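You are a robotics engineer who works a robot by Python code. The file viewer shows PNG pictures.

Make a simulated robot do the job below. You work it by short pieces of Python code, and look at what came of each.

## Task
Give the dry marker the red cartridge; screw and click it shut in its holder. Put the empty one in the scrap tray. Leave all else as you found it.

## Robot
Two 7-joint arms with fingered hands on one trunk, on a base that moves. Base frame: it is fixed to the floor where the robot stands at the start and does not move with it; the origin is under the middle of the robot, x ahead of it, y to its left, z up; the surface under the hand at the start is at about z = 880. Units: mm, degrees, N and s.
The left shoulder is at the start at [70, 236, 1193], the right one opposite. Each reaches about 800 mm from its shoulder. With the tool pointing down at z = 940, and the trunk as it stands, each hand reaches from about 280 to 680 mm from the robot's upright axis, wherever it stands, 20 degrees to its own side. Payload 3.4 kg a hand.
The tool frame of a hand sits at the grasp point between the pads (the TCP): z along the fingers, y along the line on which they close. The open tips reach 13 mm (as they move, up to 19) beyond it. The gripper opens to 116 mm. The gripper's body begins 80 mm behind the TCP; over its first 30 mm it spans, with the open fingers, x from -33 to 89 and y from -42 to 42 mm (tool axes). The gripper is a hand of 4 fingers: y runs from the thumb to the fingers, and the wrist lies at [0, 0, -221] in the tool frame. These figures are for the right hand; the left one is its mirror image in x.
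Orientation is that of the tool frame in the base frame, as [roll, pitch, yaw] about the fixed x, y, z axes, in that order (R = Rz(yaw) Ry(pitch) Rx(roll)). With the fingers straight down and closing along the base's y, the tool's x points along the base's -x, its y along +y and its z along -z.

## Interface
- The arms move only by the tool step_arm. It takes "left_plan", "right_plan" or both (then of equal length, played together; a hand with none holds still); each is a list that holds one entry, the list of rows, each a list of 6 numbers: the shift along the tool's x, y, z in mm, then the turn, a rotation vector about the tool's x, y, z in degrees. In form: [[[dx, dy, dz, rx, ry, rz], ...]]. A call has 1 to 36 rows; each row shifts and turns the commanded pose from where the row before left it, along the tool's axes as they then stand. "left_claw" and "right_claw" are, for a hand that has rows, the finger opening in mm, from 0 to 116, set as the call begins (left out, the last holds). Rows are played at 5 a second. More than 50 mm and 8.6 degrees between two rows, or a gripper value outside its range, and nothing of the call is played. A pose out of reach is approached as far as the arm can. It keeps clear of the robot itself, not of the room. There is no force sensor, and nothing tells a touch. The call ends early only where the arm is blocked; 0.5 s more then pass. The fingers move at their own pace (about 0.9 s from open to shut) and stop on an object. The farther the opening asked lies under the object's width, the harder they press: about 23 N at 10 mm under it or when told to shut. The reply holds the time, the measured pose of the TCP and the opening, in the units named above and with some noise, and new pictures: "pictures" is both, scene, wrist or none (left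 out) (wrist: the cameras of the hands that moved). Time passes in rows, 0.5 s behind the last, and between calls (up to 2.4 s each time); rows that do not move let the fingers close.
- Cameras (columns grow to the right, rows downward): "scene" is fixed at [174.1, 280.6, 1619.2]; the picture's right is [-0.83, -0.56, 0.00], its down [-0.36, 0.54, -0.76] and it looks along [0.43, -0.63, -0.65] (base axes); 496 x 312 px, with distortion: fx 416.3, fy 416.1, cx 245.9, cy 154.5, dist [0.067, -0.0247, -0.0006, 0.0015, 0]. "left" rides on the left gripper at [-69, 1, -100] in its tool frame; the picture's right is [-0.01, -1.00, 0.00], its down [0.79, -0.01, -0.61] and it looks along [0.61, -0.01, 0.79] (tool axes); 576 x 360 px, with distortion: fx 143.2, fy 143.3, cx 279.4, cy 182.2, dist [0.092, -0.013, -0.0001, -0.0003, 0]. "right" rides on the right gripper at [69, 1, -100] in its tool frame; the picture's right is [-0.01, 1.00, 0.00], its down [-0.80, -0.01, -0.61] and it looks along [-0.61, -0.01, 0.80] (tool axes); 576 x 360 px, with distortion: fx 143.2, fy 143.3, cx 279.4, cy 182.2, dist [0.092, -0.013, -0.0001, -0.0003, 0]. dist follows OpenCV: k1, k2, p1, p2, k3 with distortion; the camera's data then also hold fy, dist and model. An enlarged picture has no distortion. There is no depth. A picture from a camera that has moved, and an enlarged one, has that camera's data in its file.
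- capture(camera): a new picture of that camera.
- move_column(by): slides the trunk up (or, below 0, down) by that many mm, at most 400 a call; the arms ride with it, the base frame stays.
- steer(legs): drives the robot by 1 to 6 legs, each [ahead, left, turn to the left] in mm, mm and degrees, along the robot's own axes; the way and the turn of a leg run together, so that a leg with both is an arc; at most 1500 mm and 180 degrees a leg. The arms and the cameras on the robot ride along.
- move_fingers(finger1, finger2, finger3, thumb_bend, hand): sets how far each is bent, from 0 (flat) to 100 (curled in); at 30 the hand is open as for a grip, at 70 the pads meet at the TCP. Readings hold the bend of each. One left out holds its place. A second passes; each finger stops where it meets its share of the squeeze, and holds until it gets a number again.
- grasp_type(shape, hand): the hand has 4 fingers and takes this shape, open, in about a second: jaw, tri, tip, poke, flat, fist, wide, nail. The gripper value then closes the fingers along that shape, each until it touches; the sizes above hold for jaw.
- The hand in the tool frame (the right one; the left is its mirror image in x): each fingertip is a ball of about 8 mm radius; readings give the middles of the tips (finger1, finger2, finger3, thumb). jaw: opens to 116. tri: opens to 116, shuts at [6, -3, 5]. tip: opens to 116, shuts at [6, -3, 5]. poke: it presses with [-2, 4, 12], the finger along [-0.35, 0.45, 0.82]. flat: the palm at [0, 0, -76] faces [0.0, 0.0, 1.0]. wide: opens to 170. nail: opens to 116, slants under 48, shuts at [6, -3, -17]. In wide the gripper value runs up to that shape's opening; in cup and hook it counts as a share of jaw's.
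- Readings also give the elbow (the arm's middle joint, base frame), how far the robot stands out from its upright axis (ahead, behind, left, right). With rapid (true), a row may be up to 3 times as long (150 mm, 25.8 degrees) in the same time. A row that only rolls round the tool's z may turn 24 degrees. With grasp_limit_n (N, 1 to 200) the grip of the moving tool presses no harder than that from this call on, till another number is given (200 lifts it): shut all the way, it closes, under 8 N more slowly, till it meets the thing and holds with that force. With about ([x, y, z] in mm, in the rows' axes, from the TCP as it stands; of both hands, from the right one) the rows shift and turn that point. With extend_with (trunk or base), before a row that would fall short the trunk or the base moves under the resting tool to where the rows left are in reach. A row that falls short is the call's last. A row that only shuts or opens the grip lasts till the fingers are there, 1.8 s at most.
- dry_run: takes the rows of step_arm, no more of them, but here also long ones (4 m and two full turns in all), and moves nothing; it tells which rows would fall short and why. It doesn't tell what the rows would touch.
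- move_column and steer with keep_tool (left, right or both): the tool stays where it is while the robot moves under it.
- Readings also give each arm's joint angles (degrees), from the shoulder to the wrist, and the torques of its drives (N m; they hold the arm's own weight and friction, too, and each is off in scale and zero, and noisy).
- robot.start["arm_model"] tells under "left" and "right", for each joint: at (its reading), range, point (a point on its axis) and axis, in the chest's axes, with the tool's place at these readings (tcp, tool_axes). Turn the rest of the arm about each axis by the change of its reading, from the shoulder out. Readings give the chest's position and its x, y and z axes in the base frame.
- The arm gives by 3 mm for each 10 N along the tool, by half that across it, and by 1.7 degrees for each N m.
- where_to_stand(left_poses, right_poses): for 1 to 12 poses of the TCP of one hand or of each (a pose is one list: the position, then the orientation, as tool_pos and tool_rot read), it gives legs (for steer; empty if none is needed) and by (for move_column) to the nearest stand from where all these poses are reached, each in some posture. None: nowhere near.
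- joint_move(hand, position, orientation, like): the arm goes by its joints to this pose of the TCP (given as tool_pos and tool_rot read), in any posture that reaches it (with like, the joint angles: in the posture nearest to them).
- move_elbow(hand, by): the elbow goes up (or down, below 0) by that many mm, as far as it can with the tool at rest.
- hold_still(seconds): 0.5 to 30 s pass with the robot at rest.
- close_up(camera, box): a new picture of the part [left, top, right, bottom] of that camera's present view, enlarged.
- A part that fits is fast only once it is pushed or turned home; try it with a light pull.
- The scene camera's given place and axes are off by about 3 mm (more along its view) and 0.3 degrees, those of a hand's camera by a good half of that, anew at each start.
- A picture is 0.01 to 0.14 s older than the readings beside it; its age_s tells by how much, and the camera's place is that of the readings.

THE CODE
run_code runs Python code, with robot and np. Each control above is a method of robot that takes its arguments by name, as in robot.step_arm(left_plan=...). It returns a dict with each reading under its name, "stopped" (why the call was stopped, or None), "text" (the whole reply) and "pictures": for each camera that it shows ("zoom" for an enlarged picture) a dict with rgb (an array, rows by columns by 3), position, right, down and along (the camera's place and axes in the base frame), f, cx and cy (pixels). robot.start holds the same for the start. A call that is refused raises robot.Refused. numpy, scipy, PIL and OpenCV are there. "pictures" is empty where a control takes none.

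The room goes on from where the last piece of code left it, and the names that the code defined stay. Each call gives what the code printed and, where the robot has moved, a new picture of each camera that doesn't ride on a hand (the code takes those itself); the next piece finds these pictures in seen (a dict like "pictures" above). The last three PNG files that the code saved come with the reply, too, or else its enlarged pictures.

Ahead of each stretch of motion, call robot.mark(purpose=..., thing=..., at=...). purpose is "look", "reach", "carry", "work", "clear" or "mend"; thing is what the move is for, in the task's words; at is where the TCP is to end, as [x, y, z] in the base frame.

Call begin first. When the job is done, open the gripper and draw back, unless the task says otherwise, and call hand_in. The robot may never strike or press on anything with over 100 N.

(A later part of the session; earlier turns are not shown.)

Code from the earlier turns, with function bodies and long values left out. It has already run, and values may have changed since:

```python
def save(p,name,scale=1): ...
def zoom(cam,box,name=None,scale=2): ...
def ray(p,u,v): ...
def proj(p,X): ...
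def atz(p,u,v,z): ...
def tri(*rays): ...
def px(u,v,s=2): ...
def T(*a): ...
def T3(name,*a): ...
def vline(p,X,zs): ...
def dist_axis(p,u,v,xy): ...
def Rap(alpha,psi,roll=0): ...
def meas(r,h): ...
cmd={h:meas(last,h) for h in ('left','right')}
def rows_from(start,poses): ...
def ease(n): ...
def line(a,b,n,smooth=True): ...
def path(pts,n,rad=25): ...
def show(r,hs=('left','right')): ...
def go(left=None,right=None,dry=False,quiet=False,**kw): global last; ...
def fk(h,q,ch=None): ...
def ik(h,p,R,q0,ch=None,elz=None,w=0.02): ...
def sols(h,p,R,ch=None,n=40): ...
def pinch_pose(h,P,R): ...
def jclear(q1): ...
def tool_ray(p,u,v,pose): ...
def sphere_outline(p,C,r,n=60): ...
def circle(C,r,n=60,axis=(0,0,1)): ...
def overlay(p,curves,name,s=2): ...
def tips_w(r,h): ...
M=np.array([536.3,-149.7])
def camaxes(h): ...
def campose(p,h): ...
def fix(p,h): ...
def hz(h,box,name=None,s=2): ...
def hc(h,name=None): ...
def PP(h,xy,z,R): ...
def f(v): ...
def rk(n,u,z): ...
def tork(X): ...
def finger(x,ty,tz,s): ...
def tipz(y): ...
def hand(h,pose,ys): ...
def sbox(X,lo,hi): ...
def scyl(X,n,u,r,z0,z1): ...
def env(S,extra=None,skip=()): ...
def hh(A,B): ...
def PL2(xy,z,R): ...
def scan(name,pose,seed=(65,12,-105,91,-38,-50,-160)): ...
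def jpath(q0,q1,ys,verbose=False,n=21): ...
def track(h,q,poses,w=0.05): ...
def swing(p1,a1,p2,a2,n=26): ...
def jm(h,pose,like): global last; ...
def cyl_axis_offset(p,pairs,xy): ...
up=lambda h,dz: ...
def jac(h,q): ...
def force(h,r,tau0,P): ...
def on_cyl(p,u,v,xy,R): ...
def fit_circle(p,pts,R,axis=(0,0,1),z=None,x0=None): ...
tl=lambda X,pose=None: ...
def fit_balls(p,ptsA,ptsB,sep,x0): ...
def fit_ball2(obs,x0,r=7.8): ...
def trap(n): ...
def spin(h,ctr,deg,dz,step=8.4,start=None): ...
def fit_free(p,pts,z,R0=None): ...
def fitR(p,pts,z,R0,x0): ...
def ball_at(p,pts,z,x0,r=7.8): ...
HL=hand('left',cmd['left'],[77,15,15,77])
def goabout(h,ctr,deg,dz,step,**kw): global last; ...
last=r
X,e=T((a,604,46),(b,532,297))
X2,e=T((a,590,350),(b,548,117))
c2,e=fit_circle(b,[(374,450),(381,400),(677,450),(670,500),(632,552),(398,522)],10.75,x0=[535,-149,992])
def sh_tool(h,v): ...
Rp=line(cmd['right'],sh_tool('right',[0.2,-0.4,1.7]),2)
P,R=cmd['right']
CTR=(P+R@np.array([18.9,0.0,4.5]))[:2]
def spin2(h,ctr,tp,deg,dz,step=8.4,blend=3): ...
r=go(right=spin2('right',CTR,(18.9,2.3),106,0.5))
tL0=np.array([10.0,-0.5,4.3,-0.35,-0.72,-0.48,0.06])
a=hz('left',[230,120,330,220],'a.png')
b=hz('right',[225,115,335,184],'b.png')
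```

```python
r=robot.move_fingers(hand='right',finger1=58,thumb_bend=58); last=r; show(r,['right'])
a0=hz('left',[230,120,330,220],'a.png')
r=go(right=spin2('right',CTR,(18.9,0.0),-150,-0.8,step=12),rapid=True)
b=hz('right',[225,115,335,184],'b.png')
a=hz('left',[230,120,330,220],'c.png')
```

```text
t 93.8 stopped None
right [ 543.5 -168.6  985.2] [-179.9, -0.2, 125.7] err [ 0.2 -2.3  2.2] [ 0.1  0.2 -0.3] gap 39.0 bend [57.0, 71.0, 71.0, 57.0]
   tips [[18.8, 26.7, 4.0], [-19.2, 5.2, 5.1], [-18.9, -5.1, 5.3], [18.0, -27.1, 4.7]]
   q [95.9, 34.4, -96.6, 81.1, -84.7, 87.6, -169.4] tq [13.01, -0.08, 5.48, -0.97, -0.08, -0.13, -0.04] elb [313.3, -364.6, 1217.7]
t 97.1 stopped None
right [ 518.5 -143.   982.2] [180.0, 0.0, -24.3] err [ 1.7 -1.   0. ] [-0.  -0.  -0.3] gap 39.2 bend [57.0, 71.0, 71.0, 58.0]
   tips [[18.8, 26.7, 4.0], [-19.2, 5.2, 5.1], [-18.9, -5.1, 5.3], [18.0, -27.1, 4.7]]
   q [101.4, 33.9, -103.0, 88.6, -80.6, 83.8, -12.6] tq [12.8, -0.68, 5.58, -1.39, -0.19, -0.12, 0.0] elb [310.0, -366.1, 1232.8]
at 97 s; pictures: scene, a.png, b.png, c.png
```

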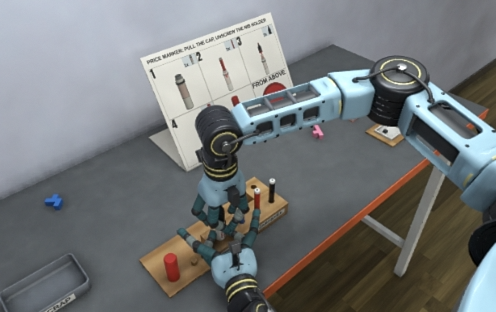

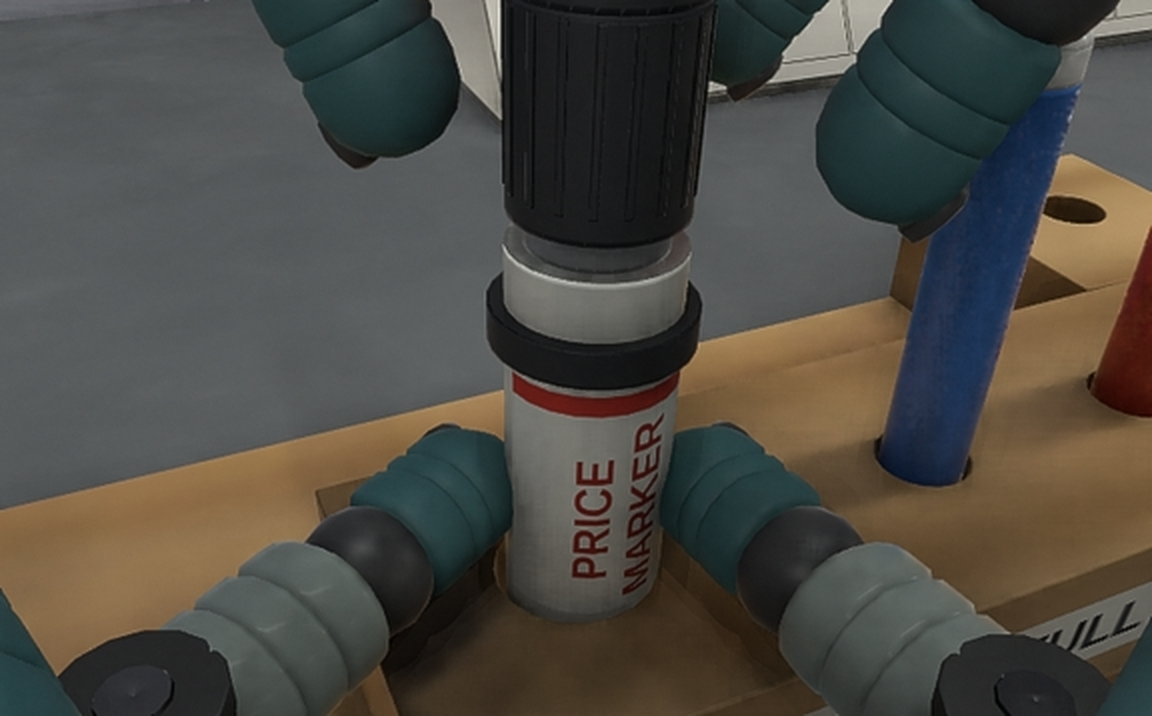

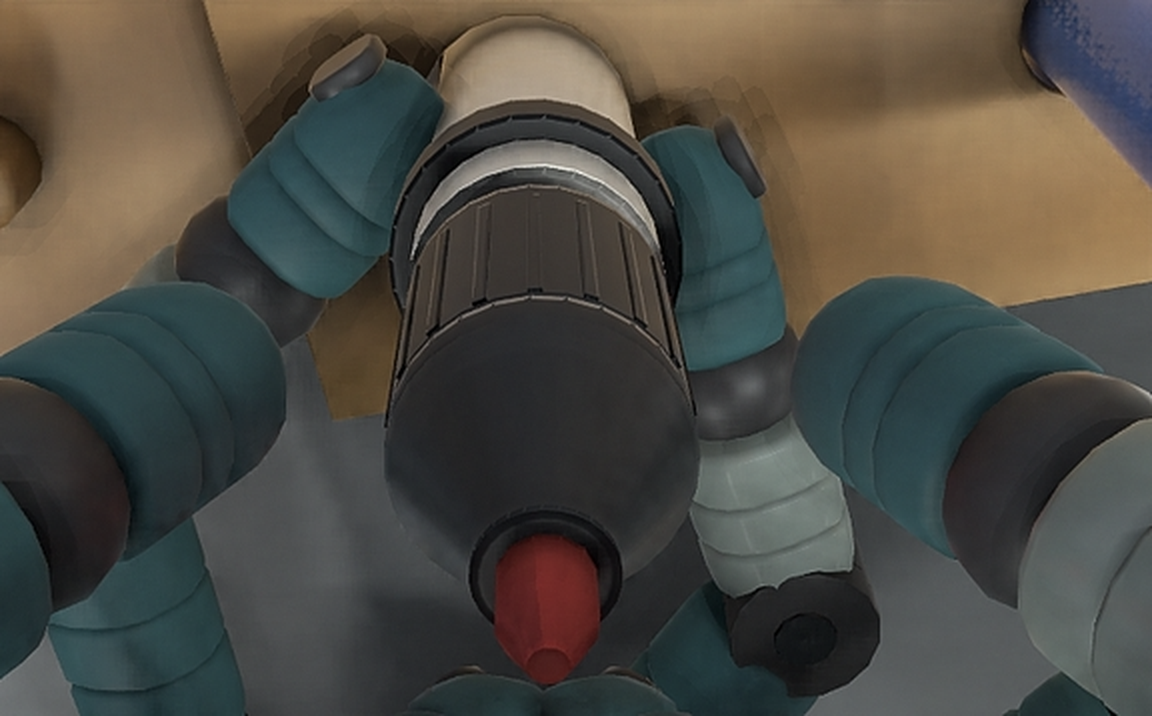

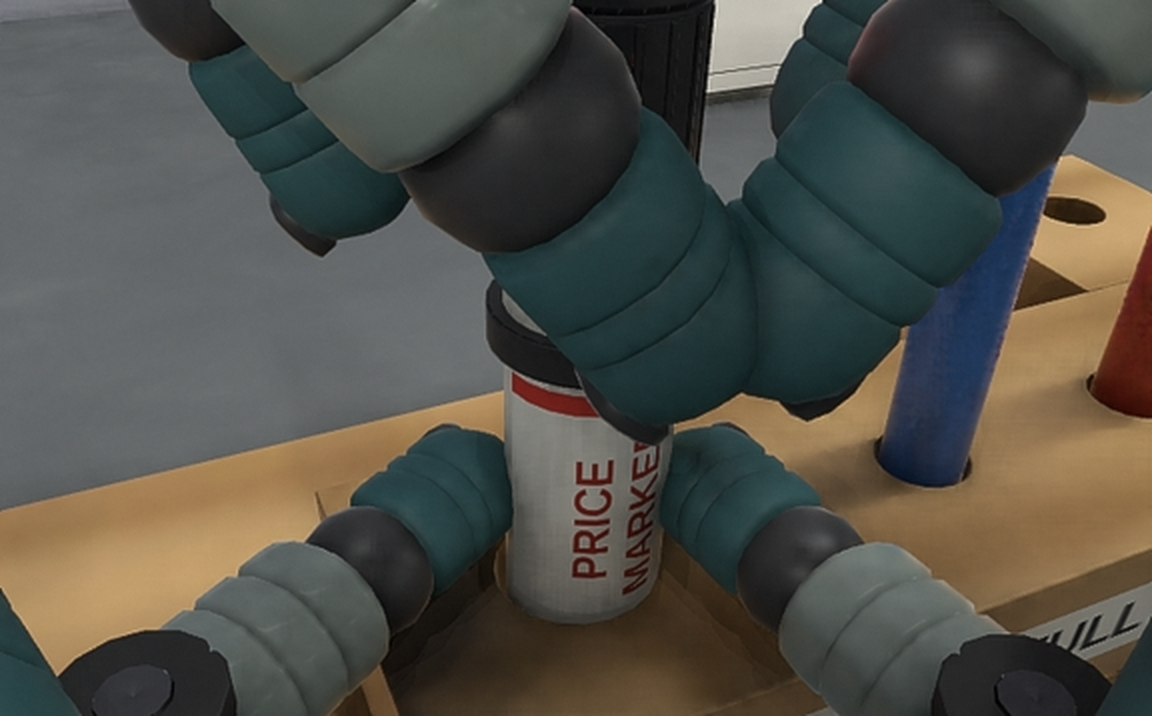

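```python
c2,e=fit_circle(b,[(385,455),(391,405),(699,455),(692,505),(655,560),(410,528)],10.75,x0=[535,-149,996]); v=tl(c2); print('cone foot',c2,e,v)
dv=[v[0]-18.8,v[1]-0.0,0.0]; print(dv)
r=go(right=line(cmd['right'],sh_tool('right',dv),2))
r=robot.move_fingers(hand='right',finger1=80,thumb_bend=80); last=r; show(r,['right'])
b=hz('right',[225,115,335,184],'b.png')
```

```text
cone foot [ 536.2 -151.4  996. ] 0.2 [ 20.8   0.9 -11.8]
[np.float64(2.021819795125161), np.float64(0.8998185353465329), 0.0]
t 97.6 stopped None
right [ 518.3 -143.3  982.9] [179.9, -0.1, -24.2] err [0.1 0.3 0.7] [-0.1 -0.1 -0.2] gap 39.2 bend [57.0, 71.0, 71.0, 58.0]
   tips [[18.8, 26.7, 4.0], [-19.2, 5.2, 5.1], [-18.9, -5.1, 5.3], [18.0, -27.1, 4.7]]
   q [101.4, 33.9, -102.9, 88.2, -80.6, 83.9, -13.0] tq [12.16, -0.63, 5.79, -1.6, -0.12, -0.07, -0.06] elb [309.8, -364.8, 1234.9]
t 98.7 stopped None
right [ 518.8 -140.4  982.6] [179.9, -0.1, -23.9] err [0.6 3.2 0.4] [-0.1 -0.1  0.1] gap 15.6 bend [62.0, 71.0, 71.0, 67.0]
   tips [[18.9, 21.2, 4.3], [-19.2, 5.2, 5.1], [-18.9, -5.1, 5.3], [18.2, -9.6, 2.5]]
   q [101.3, 33.6, -102.9, 88.1, -80.6, 83.8, -13.2] tq [13.03, 1.8, 4.51, -2.28, -0.59, 1.26, 0.08] elb [310.7, -361.6, 1235.2]
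at 99 s; pictures: scene, b.png
```

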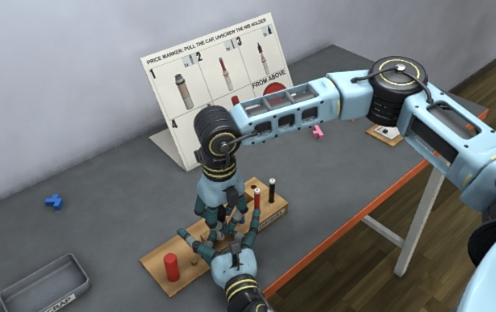

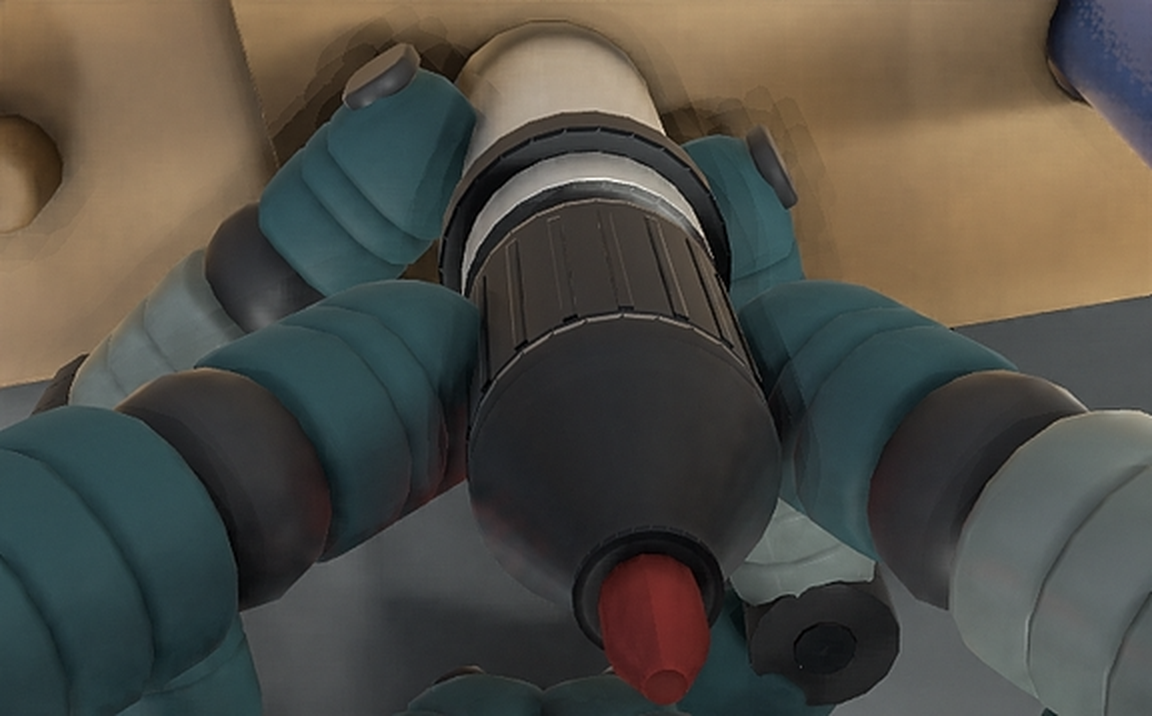

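```python
robot.mark(purpose='mend',thing='nib holder',at=[float(v) for v in cmd['right'][0]])
r=go(right=[cmd['right']]*4,right_claw=32)
b=hz('right',[225,115,335,184],'a.png')
```

```text
t 100.3 stopped None
right [ 518.8 -144.   981.9] [179.8, 0.0, -24.2] err [ 0.6 -0.4 -0.3] [-0.2  0.1 -0.2] gap 32.1 bend [59.0, 59.0, 59.0, 59.0]
   tips [[18.6, 24.0, 5.6], [-19.7, 24.7, 5.7], [-19.1, -23.5, 3.6], [17.7, -24.2, 5.3]]
   q [101.4, 33.9, -102.9, 88.2, -80.6, 83.9, -13.0] tq [12.58, -0.39, 5.61, -1.43, -0.16, -0.1, -0.05] elb [313.3, -364.6, 1235.1]
at 100 s; pictures: scene, a.png
```

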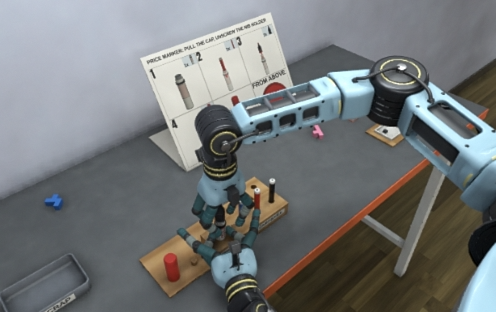

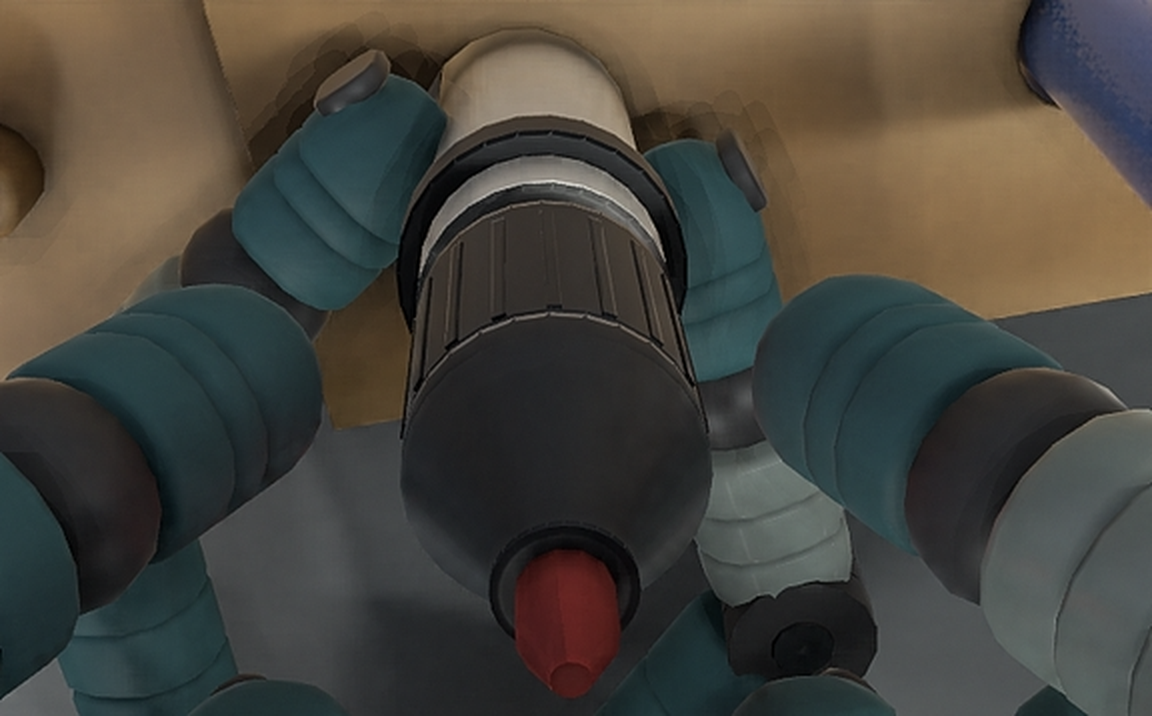

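```python
hh_,e=fitR(b,[(440,85),(447,62),(475,40),(533,28),(580,44),(612,76)],915,11.5,M); print('hole',hh_,e,tl(np.r_[hh_,915]))
robot.mark(purpose='work',thing='nib holder',at=[float(v) for v in cmd['right'][0]])
r=go(right=[cmd['right']]*6,right_claw=0)
b=hz('right',[225,115,335,184],'a.png')
tp=np.array(r['right_fingertips']); yc=(tp[0,1]+tp[3,1])/2; print('pinch centre',yc)
P,R=cmd['right']; CTR=(P+R@np.array([19.0,0.0,4.5]))[:2]; print(CTR)
if abs(yc)<2.5:
    r=go(right=spin2('right',CTR,(19.0,yc),148,2.6)); show(r,['left'])
    print('left',force('left',last,tL0,[*CTR,930]))
    b=hz('right',[225,115,335,184],'b.png')
    a=hz('left',[230,120,330,220],'c.png')
```

```text
hole [ 536.9 -147.5] 0.47 [17.8 -2.  68.7]
t 102.5 stopped None
right [ 518.8 -144.1  981.5] [179.8, 0.0, -24.2] err [ 0.6 -0.5 -0.7] [-0.2  0.1 -0.2] gap 11.2 bend [65.0, 72.0, 72.0, 65.0]
   tips [[19.8, 15.8, 4.3], [-18.9, 4.7, 3.4], [-19.2, -4.5, 3.3], [18.1, -14.0, 3.3]]
   q [101.4, 33.8, -103.0, 88.2, -80.6, 83.9, -13.0] tq [13.05, -0.59, 5.92, -1.52, -0.17, -0.07, -0.04] elb [313.3, -364.6, 1235.1]
pinch centre 0.9000000000000004
[ 535.6 -151.4]
t 106.9 stopped None
right [ 545.  -167.8  984.6] [-179.8, 0.0, 123.7] err [-0.5 -0.2 -0.2] [-0.1  0.2 -0.3] gap 11.1 bend [65.0, 72.0, 72.0, 65.0]
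   tips [[19.8, 15.8, 4.3], [-18.9, 4.7, 3.4], [-19.2, -4.5, 3.3], [18.0, -13.8, 3.7]]
   q [97.5, 33.9, -98.2, 80.7, -83.3, 87.1, -167.6] tq [14.79, 0.42, 6.46, -0.78, -0.05, 0.1, -0.08] elb [315.5, -364.3, 1222.2]
t 106.9 stopped None
left [ 531.3 -144.6  947.7] [153.3, 89.8, 115.5] err [ 0.3  1.  -0.8] [0.2 0.1 0.2] gap 141.1 bend [17.0, 66.0, 64.0, 15.0]
   tips [[-18.6, 77.8, -0.9], [19.4, 14.8, 3.7], [19.3, -17.0, 4.7], [-18.8, -77.6, -0.9]]
   q [77.2, 7.1, -121.3, 90.9, -36.7, -60.0, -142.6] tq [8.76, -0.63, 3.19, -0.06, -0.19, 0.07, 0.03] elb [333.8, 247.4, 1116.5]
left [ 0.5 -1.  -3.4]
at 107 s; pictures: scene, a.png, b.png, c.png
```

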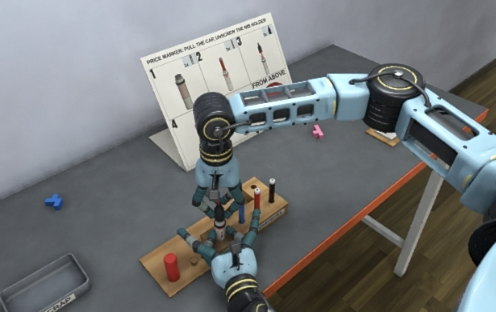

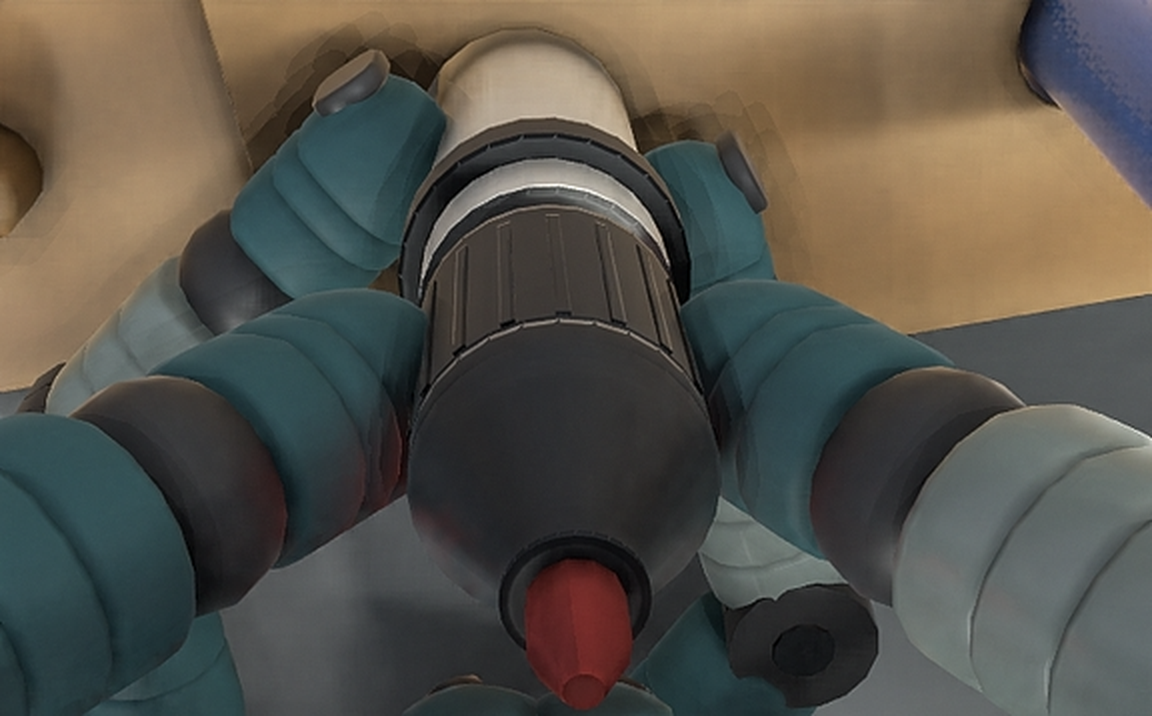

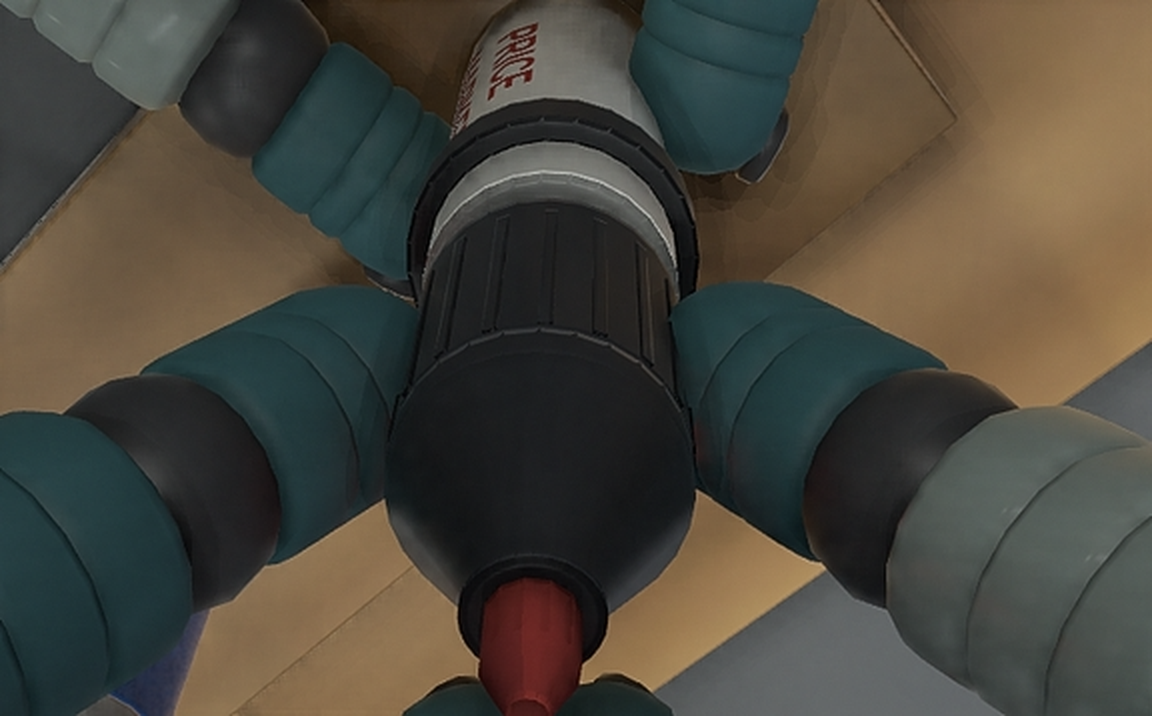

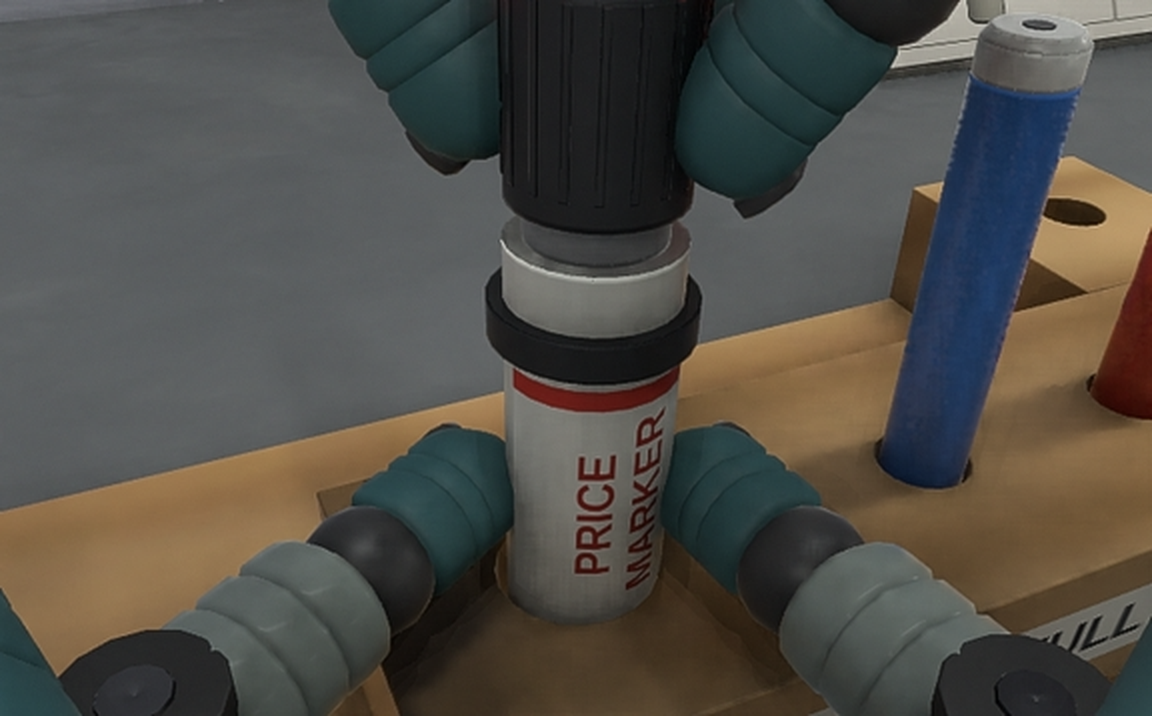

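```python
a2=hz('left',[262,138,306,170],'a.png')
def gapz(p,u,v1,v2): return on_cyl(p,u,v1,[535.3,-150.3],10.6)[2]-on_cyl(p,u,v2,[535.3,-150.3],10.8)[2]
def colprof(p,u,v0,v1):
    g=np.asarray(p['rgb']).astype(float).mean(2); return g[v0//2:v1//2,u//2-3:u//2+4].mean(1)
for nm,p in (('668',a0),('816',a)):
    pr=colprof(p,598,200,300); print(nm,[(200+2*i,int(x)) for i,x in enumerate(pr)][10:])
```

```text
668 [(220, 21), (222, 26), (224, 26), (226, 26), (228, 26), (230, 26), (232, 26), (234, 26), (236, 25), (238, 25), (240, 26), (242, 20), (244, 13), (246, 13), (248, 37), (250, 49), (252, 47), (254, 47), (256, 51), (258, 53), (260, 54), (262, 55), (264, 55), (266, 55), (268, 53), (270, 43), (272, 35), (274, 60), (276, 70), (278, 68), (280, 65), (282, 81), (284, 153), (286, 151), (288, 128), (290, 109), (292, 109), (294, 110), (296, 109), (298, 109)]
816 [(220, 27), (222, 27), (224, 27), (226, 28), (228, 24), (230, 16), (232, 10), (234, 33), (236, 53), (238, 50), (240, 54), (242, 58), (244, 61), (246, 63), (248, 60), (250, 62), (252, 61), (254, 59), (256, 60), (258, 59), (260, 60), (262, 57), (264, 46), (266, 39), (268, 58), (270, 67), (272, 67), (274, 63), (276, 83), (278, 173), (280, 157), (282, 139), (284, 115), (286, 114), (288, 114), (290, 113), (292, 114), (294, 114), (296, 113), (298, 113)]
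at 107 s; pictures: a.png
```

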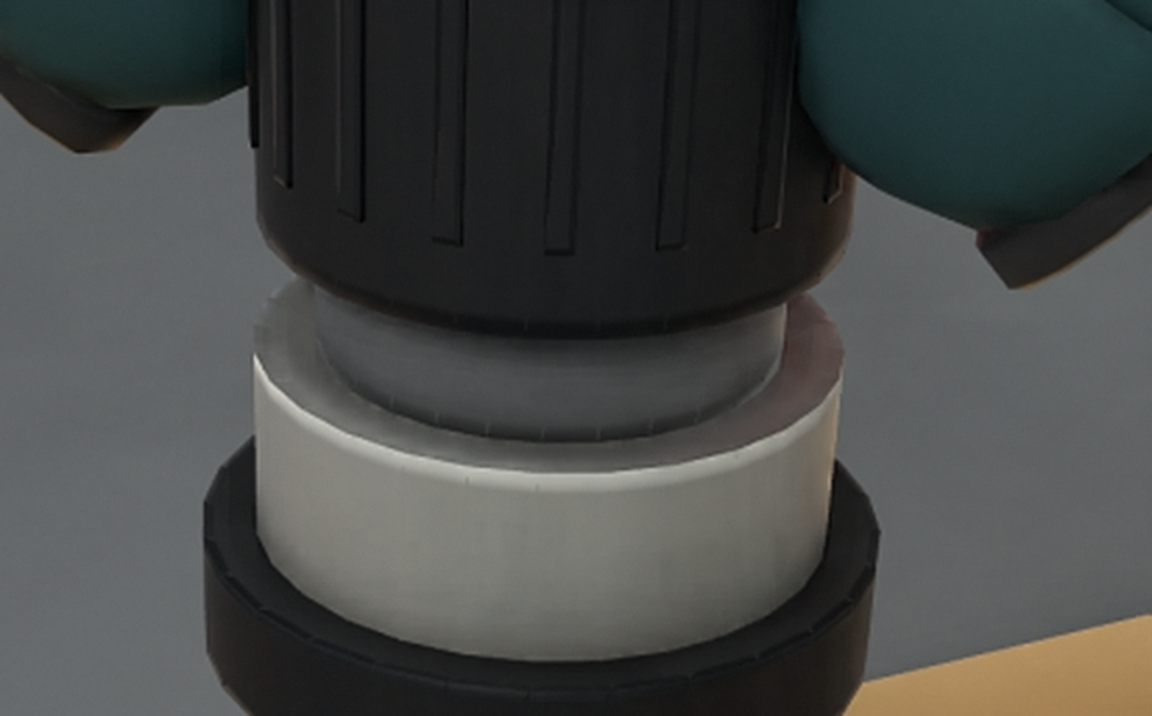

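```python
def windback(total,dz,ctr,tp,past=95):
    """clockwise return with the pinch pair open; the far pair opens only once it is past the blue cartridge"""
    global last
    r=robot.move_fingers(hand='right',finger1=58,thumb_bend=58); last=r
    Rp=spin2('right',ctr,tp,-total,dz,step=12); k=int(np.ceil(past/11.8))+1
    print('clear',min(min(env(hand('right',ps,[27,6,6,27])).values()) for ps in Rp[:k]),min(min(env(hand('right',ps,[25]*4)).values()) for ps in Rp[k-1:]),min(hh(hand('right',ps,[25]*4),HL) for ps in Rp))
    go(right=Rp[:k],rapid=True,quiet=True); return go(right=Rp[k:],rapid=True,right_claw=33)
CTR=np.array([534.6,-149.9])
robot.mark(purpose='work',thing='nib holder',at=[float(v) for v in spin('right',CTR,-330,0)[-1][0]])
r=windback(330,-1.5,CTR,(19,0))
b=hz('right',[225,115,335,184],'b.png')
a=hz('left',[230,120,330,220],'c.png')
```

```text
clear 5.7 12.7 10.5
t 115.1 stopped None
right [ 551.  -158.3  980.6] [-180.0, -0.1, 153.6] err [-0.7 -0.1 -2.7] [ 0.   0.1 -0.4] gap 33.5 bend [59.0, 59.0, 59.0, 58.0]
   tips [[19.5, 25.0, 4.9], [-18.6, 24.2, 4.8], [-19.3, -24.2, 4.3], [18.1, -24.4, 3.6]]
   q [105.5, 29.7, -111.4, 78.2, -73.9, 79.7, 160.9] tq [13.69, 0.24, 5.18, -1.89, -0.15, -0.14, -0.01] elb [311.9, -348.4, 1249.4]
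at 115 s; pictures: scene, b.png, c.png
```

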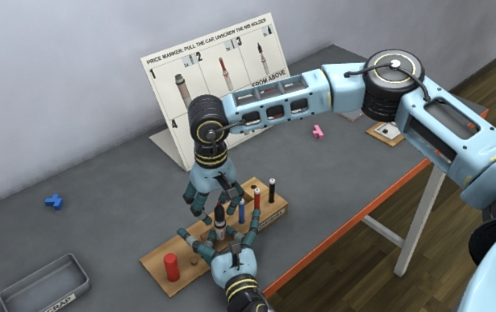

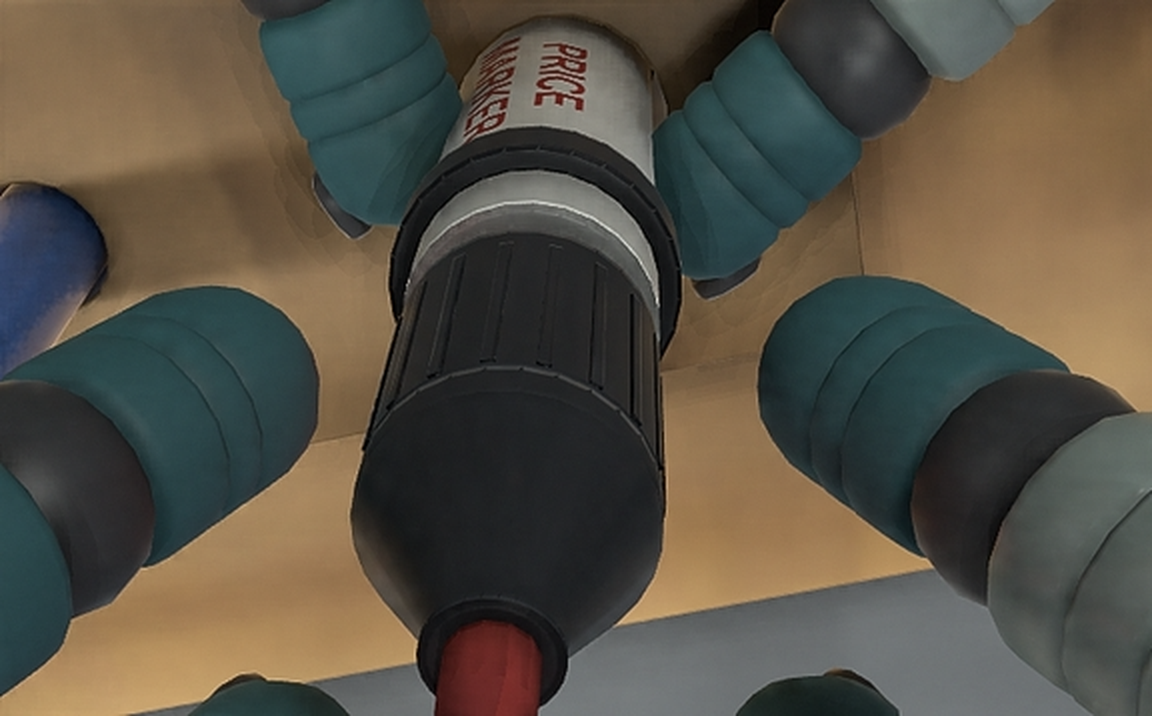

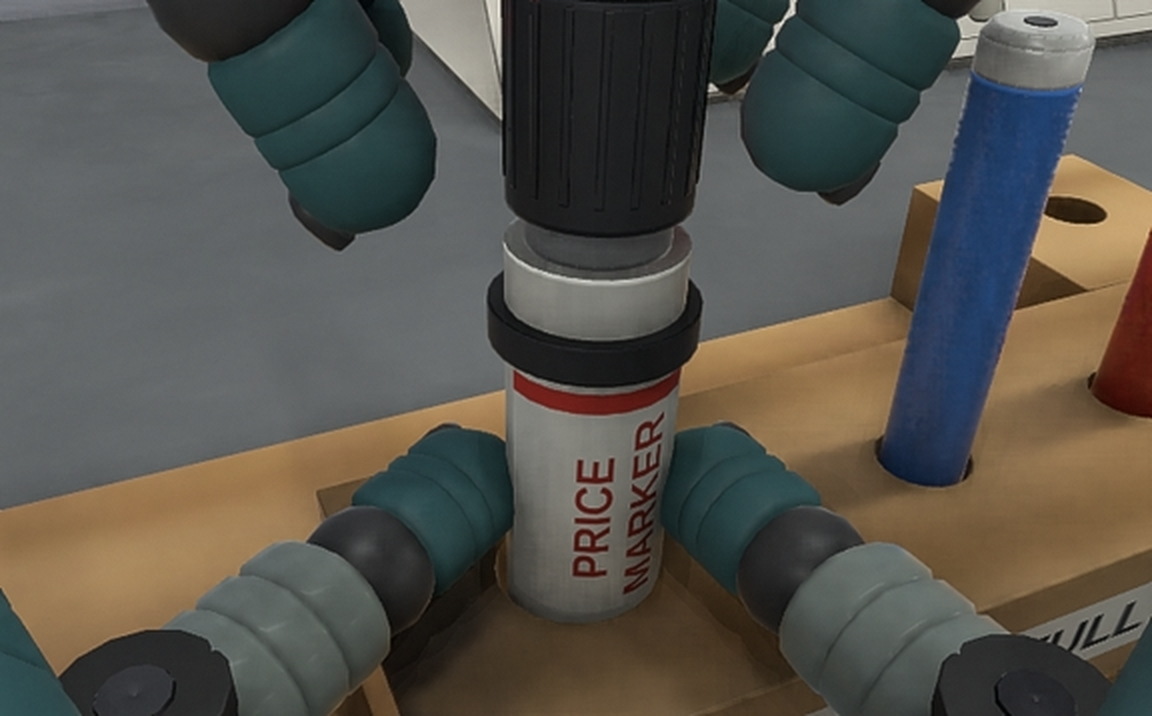

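```python
c2,e=fit_circle(b,[(351,515),(358,465),(665,520),(658,570),(622,622),(375,590)],10.75,x0=[535,-149,996]); v=tl(c2); print('cone foot',c2,e,v)
dv=[v[0]-18.9,0.5*v[1],float(np.clip(v[2]+10,-2,2))]; print(dv)
Rp=line(cmd['right'],sh_tool('right',dv),2)
r=go(right=Rp+[Rp[-1]]*5,right_claw=0)
b=hz('right',[225,115,335,184],'a.png')
tp=np.array(r['right_fingertips']); yc=(tp[0,1]+tp[3,1])/2; print('pinch centre',yc)
P,R=cmd['right']; CTR=(P+R@np.array([19.0,0.3,4.5]))[:2]; print(CTR)
if abs(yc)<2.5:
    r=go(right=spin2('right',CTR,(19.0,yc),280,2.8)); show(r,['left'])
    print('left',force('left',last,tL0,[*CTR,930]))
    b=hz('right',[225,115,335,184],'b.png')
    a=hz('left',[230,120,330,220],'c.png')
```

```text
cone foot [ 535.7 -151.4  998. ] 0.2 [ 17.4  -1.5 -14.6]
[np.float64(-1.4679217222689154), np.float64(-0.7293663302365537), -2.0]
t 117.1 stopped None
right [ 553.3 -159.1  984.3] [179.9, -0.1, 153.7] err [ 0.6  0.4 -1. ] [ 0.1  0.  -0.3] gap 10.1 bend [65.0, 71.0, 70.0, 63.0]
   tips [[18.8, 16.4, 4.3], [-18.4, 5.0, 5.2], [-19.1, -8.1, 5.0], [17.6, -16.7, 3.8]]
   q [105.6, 29.6, -111.3, 77.7, -73.8, 80.0, 160.4] tq [13.04, -0.19, 5.16, -1.97, -0.1, -0.05, -0.04] elb [311.9, -348.4, 1249.4]
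pinch centre -0.15000000000000036
[ 535.7 -150.9]
t 124.8 stopped None
right [ 531.2 -168.6  987.7] [-179.9, -0.1, 74.0] err [ 0.6  0.6 -0.4] [0.1 0.1 0. ] gap 10.8 bend [66.0, 72.0, 71.0, 64.0]
   tips [[18.4, 14.2, 4.5], [-19.1, 2.9, 4.8], [-19.2, -6.1, 4.6], [18.6, -14.9, 3.4]]
   q [98.0, 36.5, -98.1, 85.5, -83.3, 87.1, -115.6] tq [12.28, -0.52, 5.69, -1.39, -0.04, -0.05, -0.06] elb [304.2, -375.8, 1224.1]
t 124.8 stopped None
left [ 531.2 -144.8  947.1] [154.0, 89.7, 116.1] err [ 0.2  0.8 -1.4] [0.3 0.1 0.1] gap 141.1 bend [17.0, 65.0, 64.0, 15.0]
   tips [[-18.6, 77.8, -0.9], [19.4, 14.8, 3.7], [19.3, -17.0, 4.7], [-18.8, -77.6, -0.9]]
   q [76.9, 7.0, -121.5, 90.6, -36.9, -60.0, -142.4] tq [9.91, -1.44, 4.39, -0.13, -0.77, -0.39, 0.07] elb [333.3, 247.1, 1117.6]
left [-0.1 -0.8 -0. ]
at 125 s; pictures: scene, a.png, b.png, c.png
```

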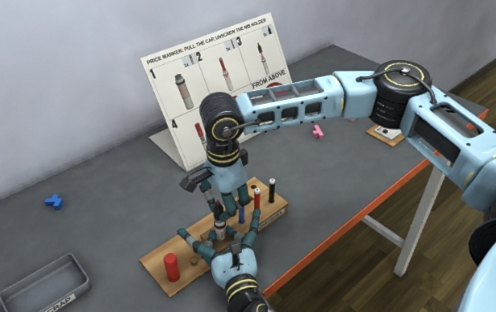

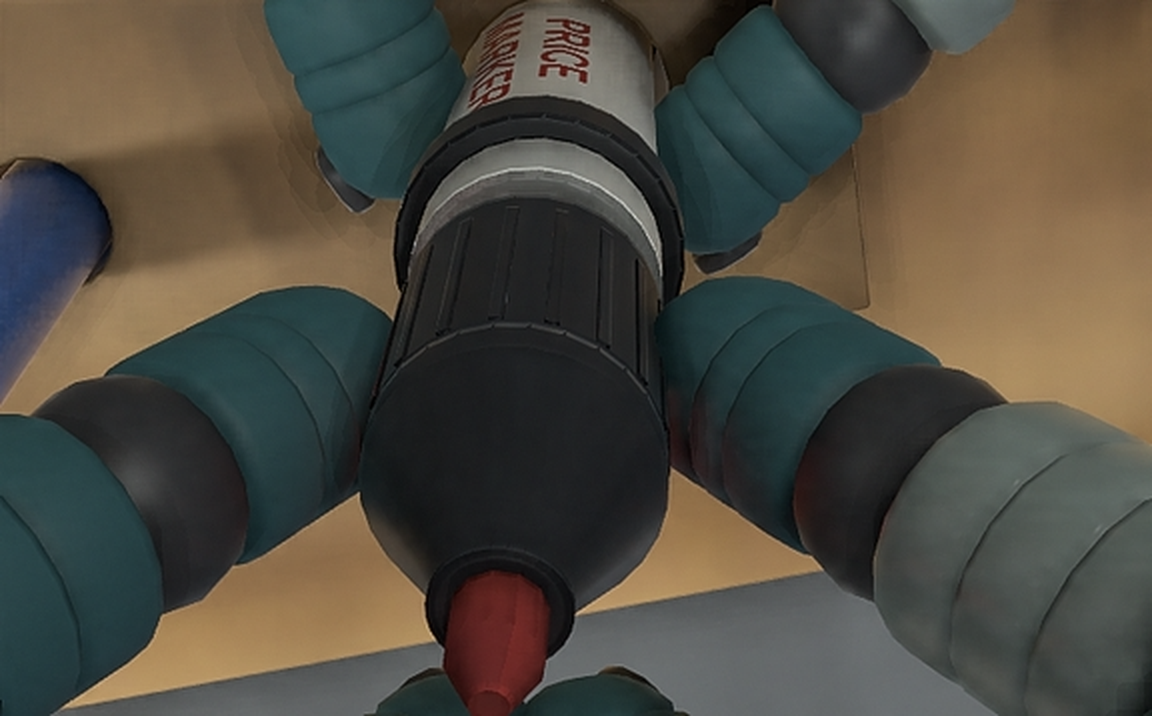

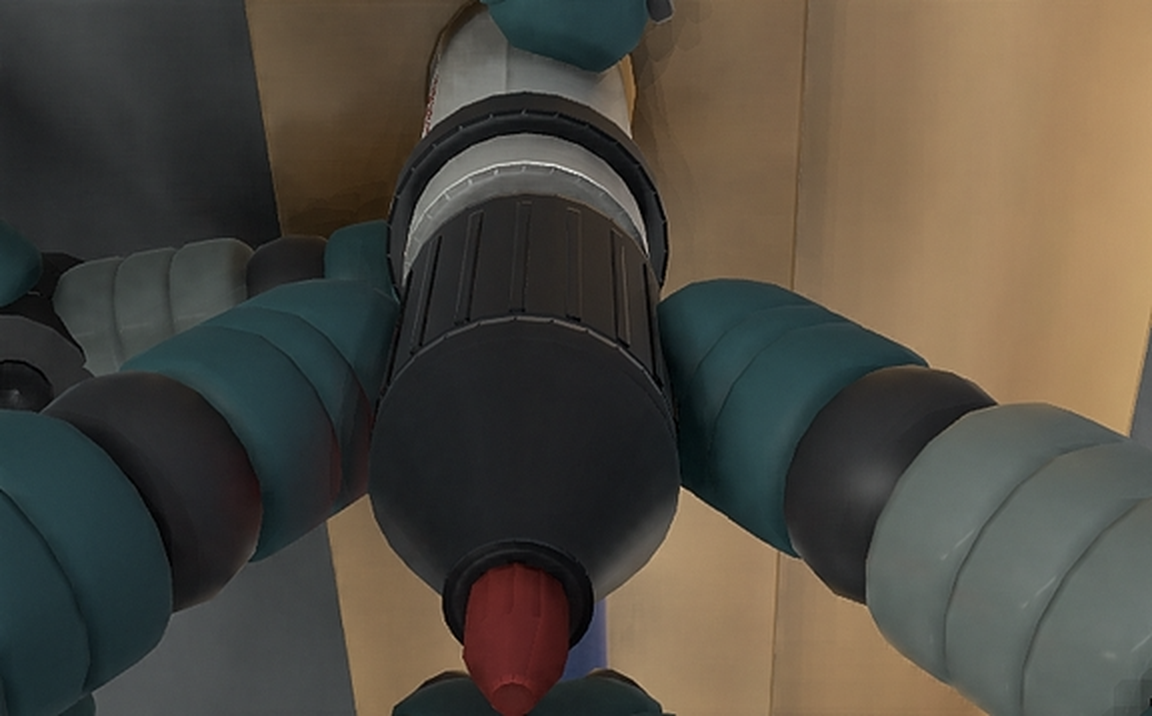

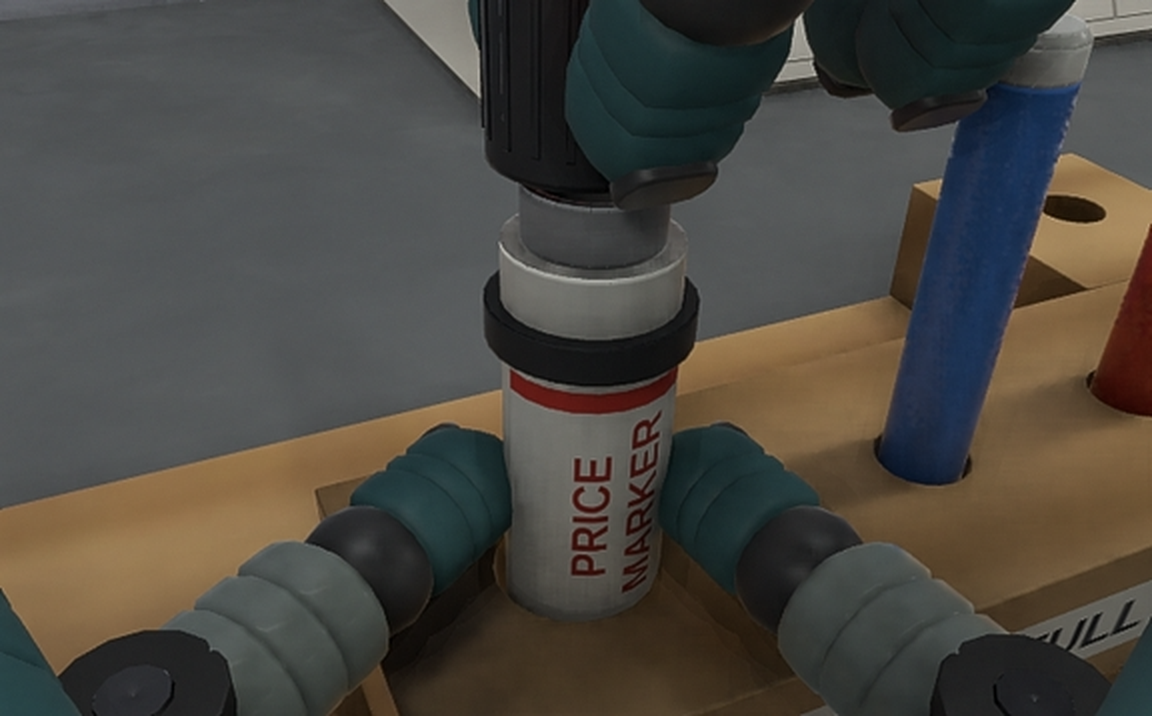

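```python
NIBFREE=cmd['right']; P,R=cmd['right']; pc=P+R@np.array([19,0,4.5]); print(pc)
Rwait=Rap(90,262)
WAIT=pinch_pose('right',rk(108,-42,1030),Rwait)
way=[cmd['right'],up('right',36),pinch_pose('right',rk(25,-8,1030),Rap(90,256)),WAIT]
Rp=path(way,17,rad=8)
for ps in Rp: print(tork(ps[0]+ps[1]@np.array([19,0,4.5])),end=' ')
d=go(right=Rp,dry=True)
robot.mark(purpose='carry',thing='nib holder',at=[float(v) for v in WAIT[0]])
r=go(right=line(cmd['right'],up('right',27),7))
a=hz('left',[230,95,330,195],'a.png')
b=hz('right',[225,105,335,174],'b.png')
```

```text
[ 535.9 -151.   983.6]
[ -0.1  -1.3 987.1] [ -0.1  -1.3 992.7] [  -0.1   -1.3 1000.1] [  -0.1   -1.3 1009.2] [   1.8   -1.8 1018.1] [   9.8   -4.  1023.7] [  20.3   -6.8 1027.9] [  31.5  -10.7 1030. ] [  42.9  -15.3 1030. ] [  54.2  -20.  1030. ] [  65.2  -24.4 1030. ] [  75.4  -28.6 1030. ] [  84.8  -32.5 1030. ] [  93.   -35.8 1030. ] [  99.8  -38.6 1030. ] [ 104.9  -40.7 1030. ] [ 108.  -42. 1030.] right_plan 17 max step 12.6 0.8
every row is in reach
right fingertips at the last pose, as now bent (base frame): [[645.0, -219.0, 1030.0], [629.0, -255.0, 1030.0], [620.0, -253.0, 1030.0], [617.0, -215.0, 1031.0]]
t 126.7 stopped None
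right [ 531.7 -168.1 1016.3] [-179.9, -0.1, 74.0] err [1.1 1.1 1.2] [0.1 0.1 0. ] gap 10.8 bend [66.0, 72.0, 71.0, 64.0]
   tips [[18.4, 14.2, 4.5], [-19.1, 2.9, 4.8], [-19.2, -6.1, 4.6], [18.6, -14.9, 3.4]]
   q [100.4, 36.4, -96.5, 85.1, -81.7, 90.3, -115.7] tq [12.82, -0.67, 5.68, -1.44, -0.07, -0.07, -0.07] elb [305.4, -376.2, 1234.2]
at 127 s; pictures: scene, a.png, b.png
```

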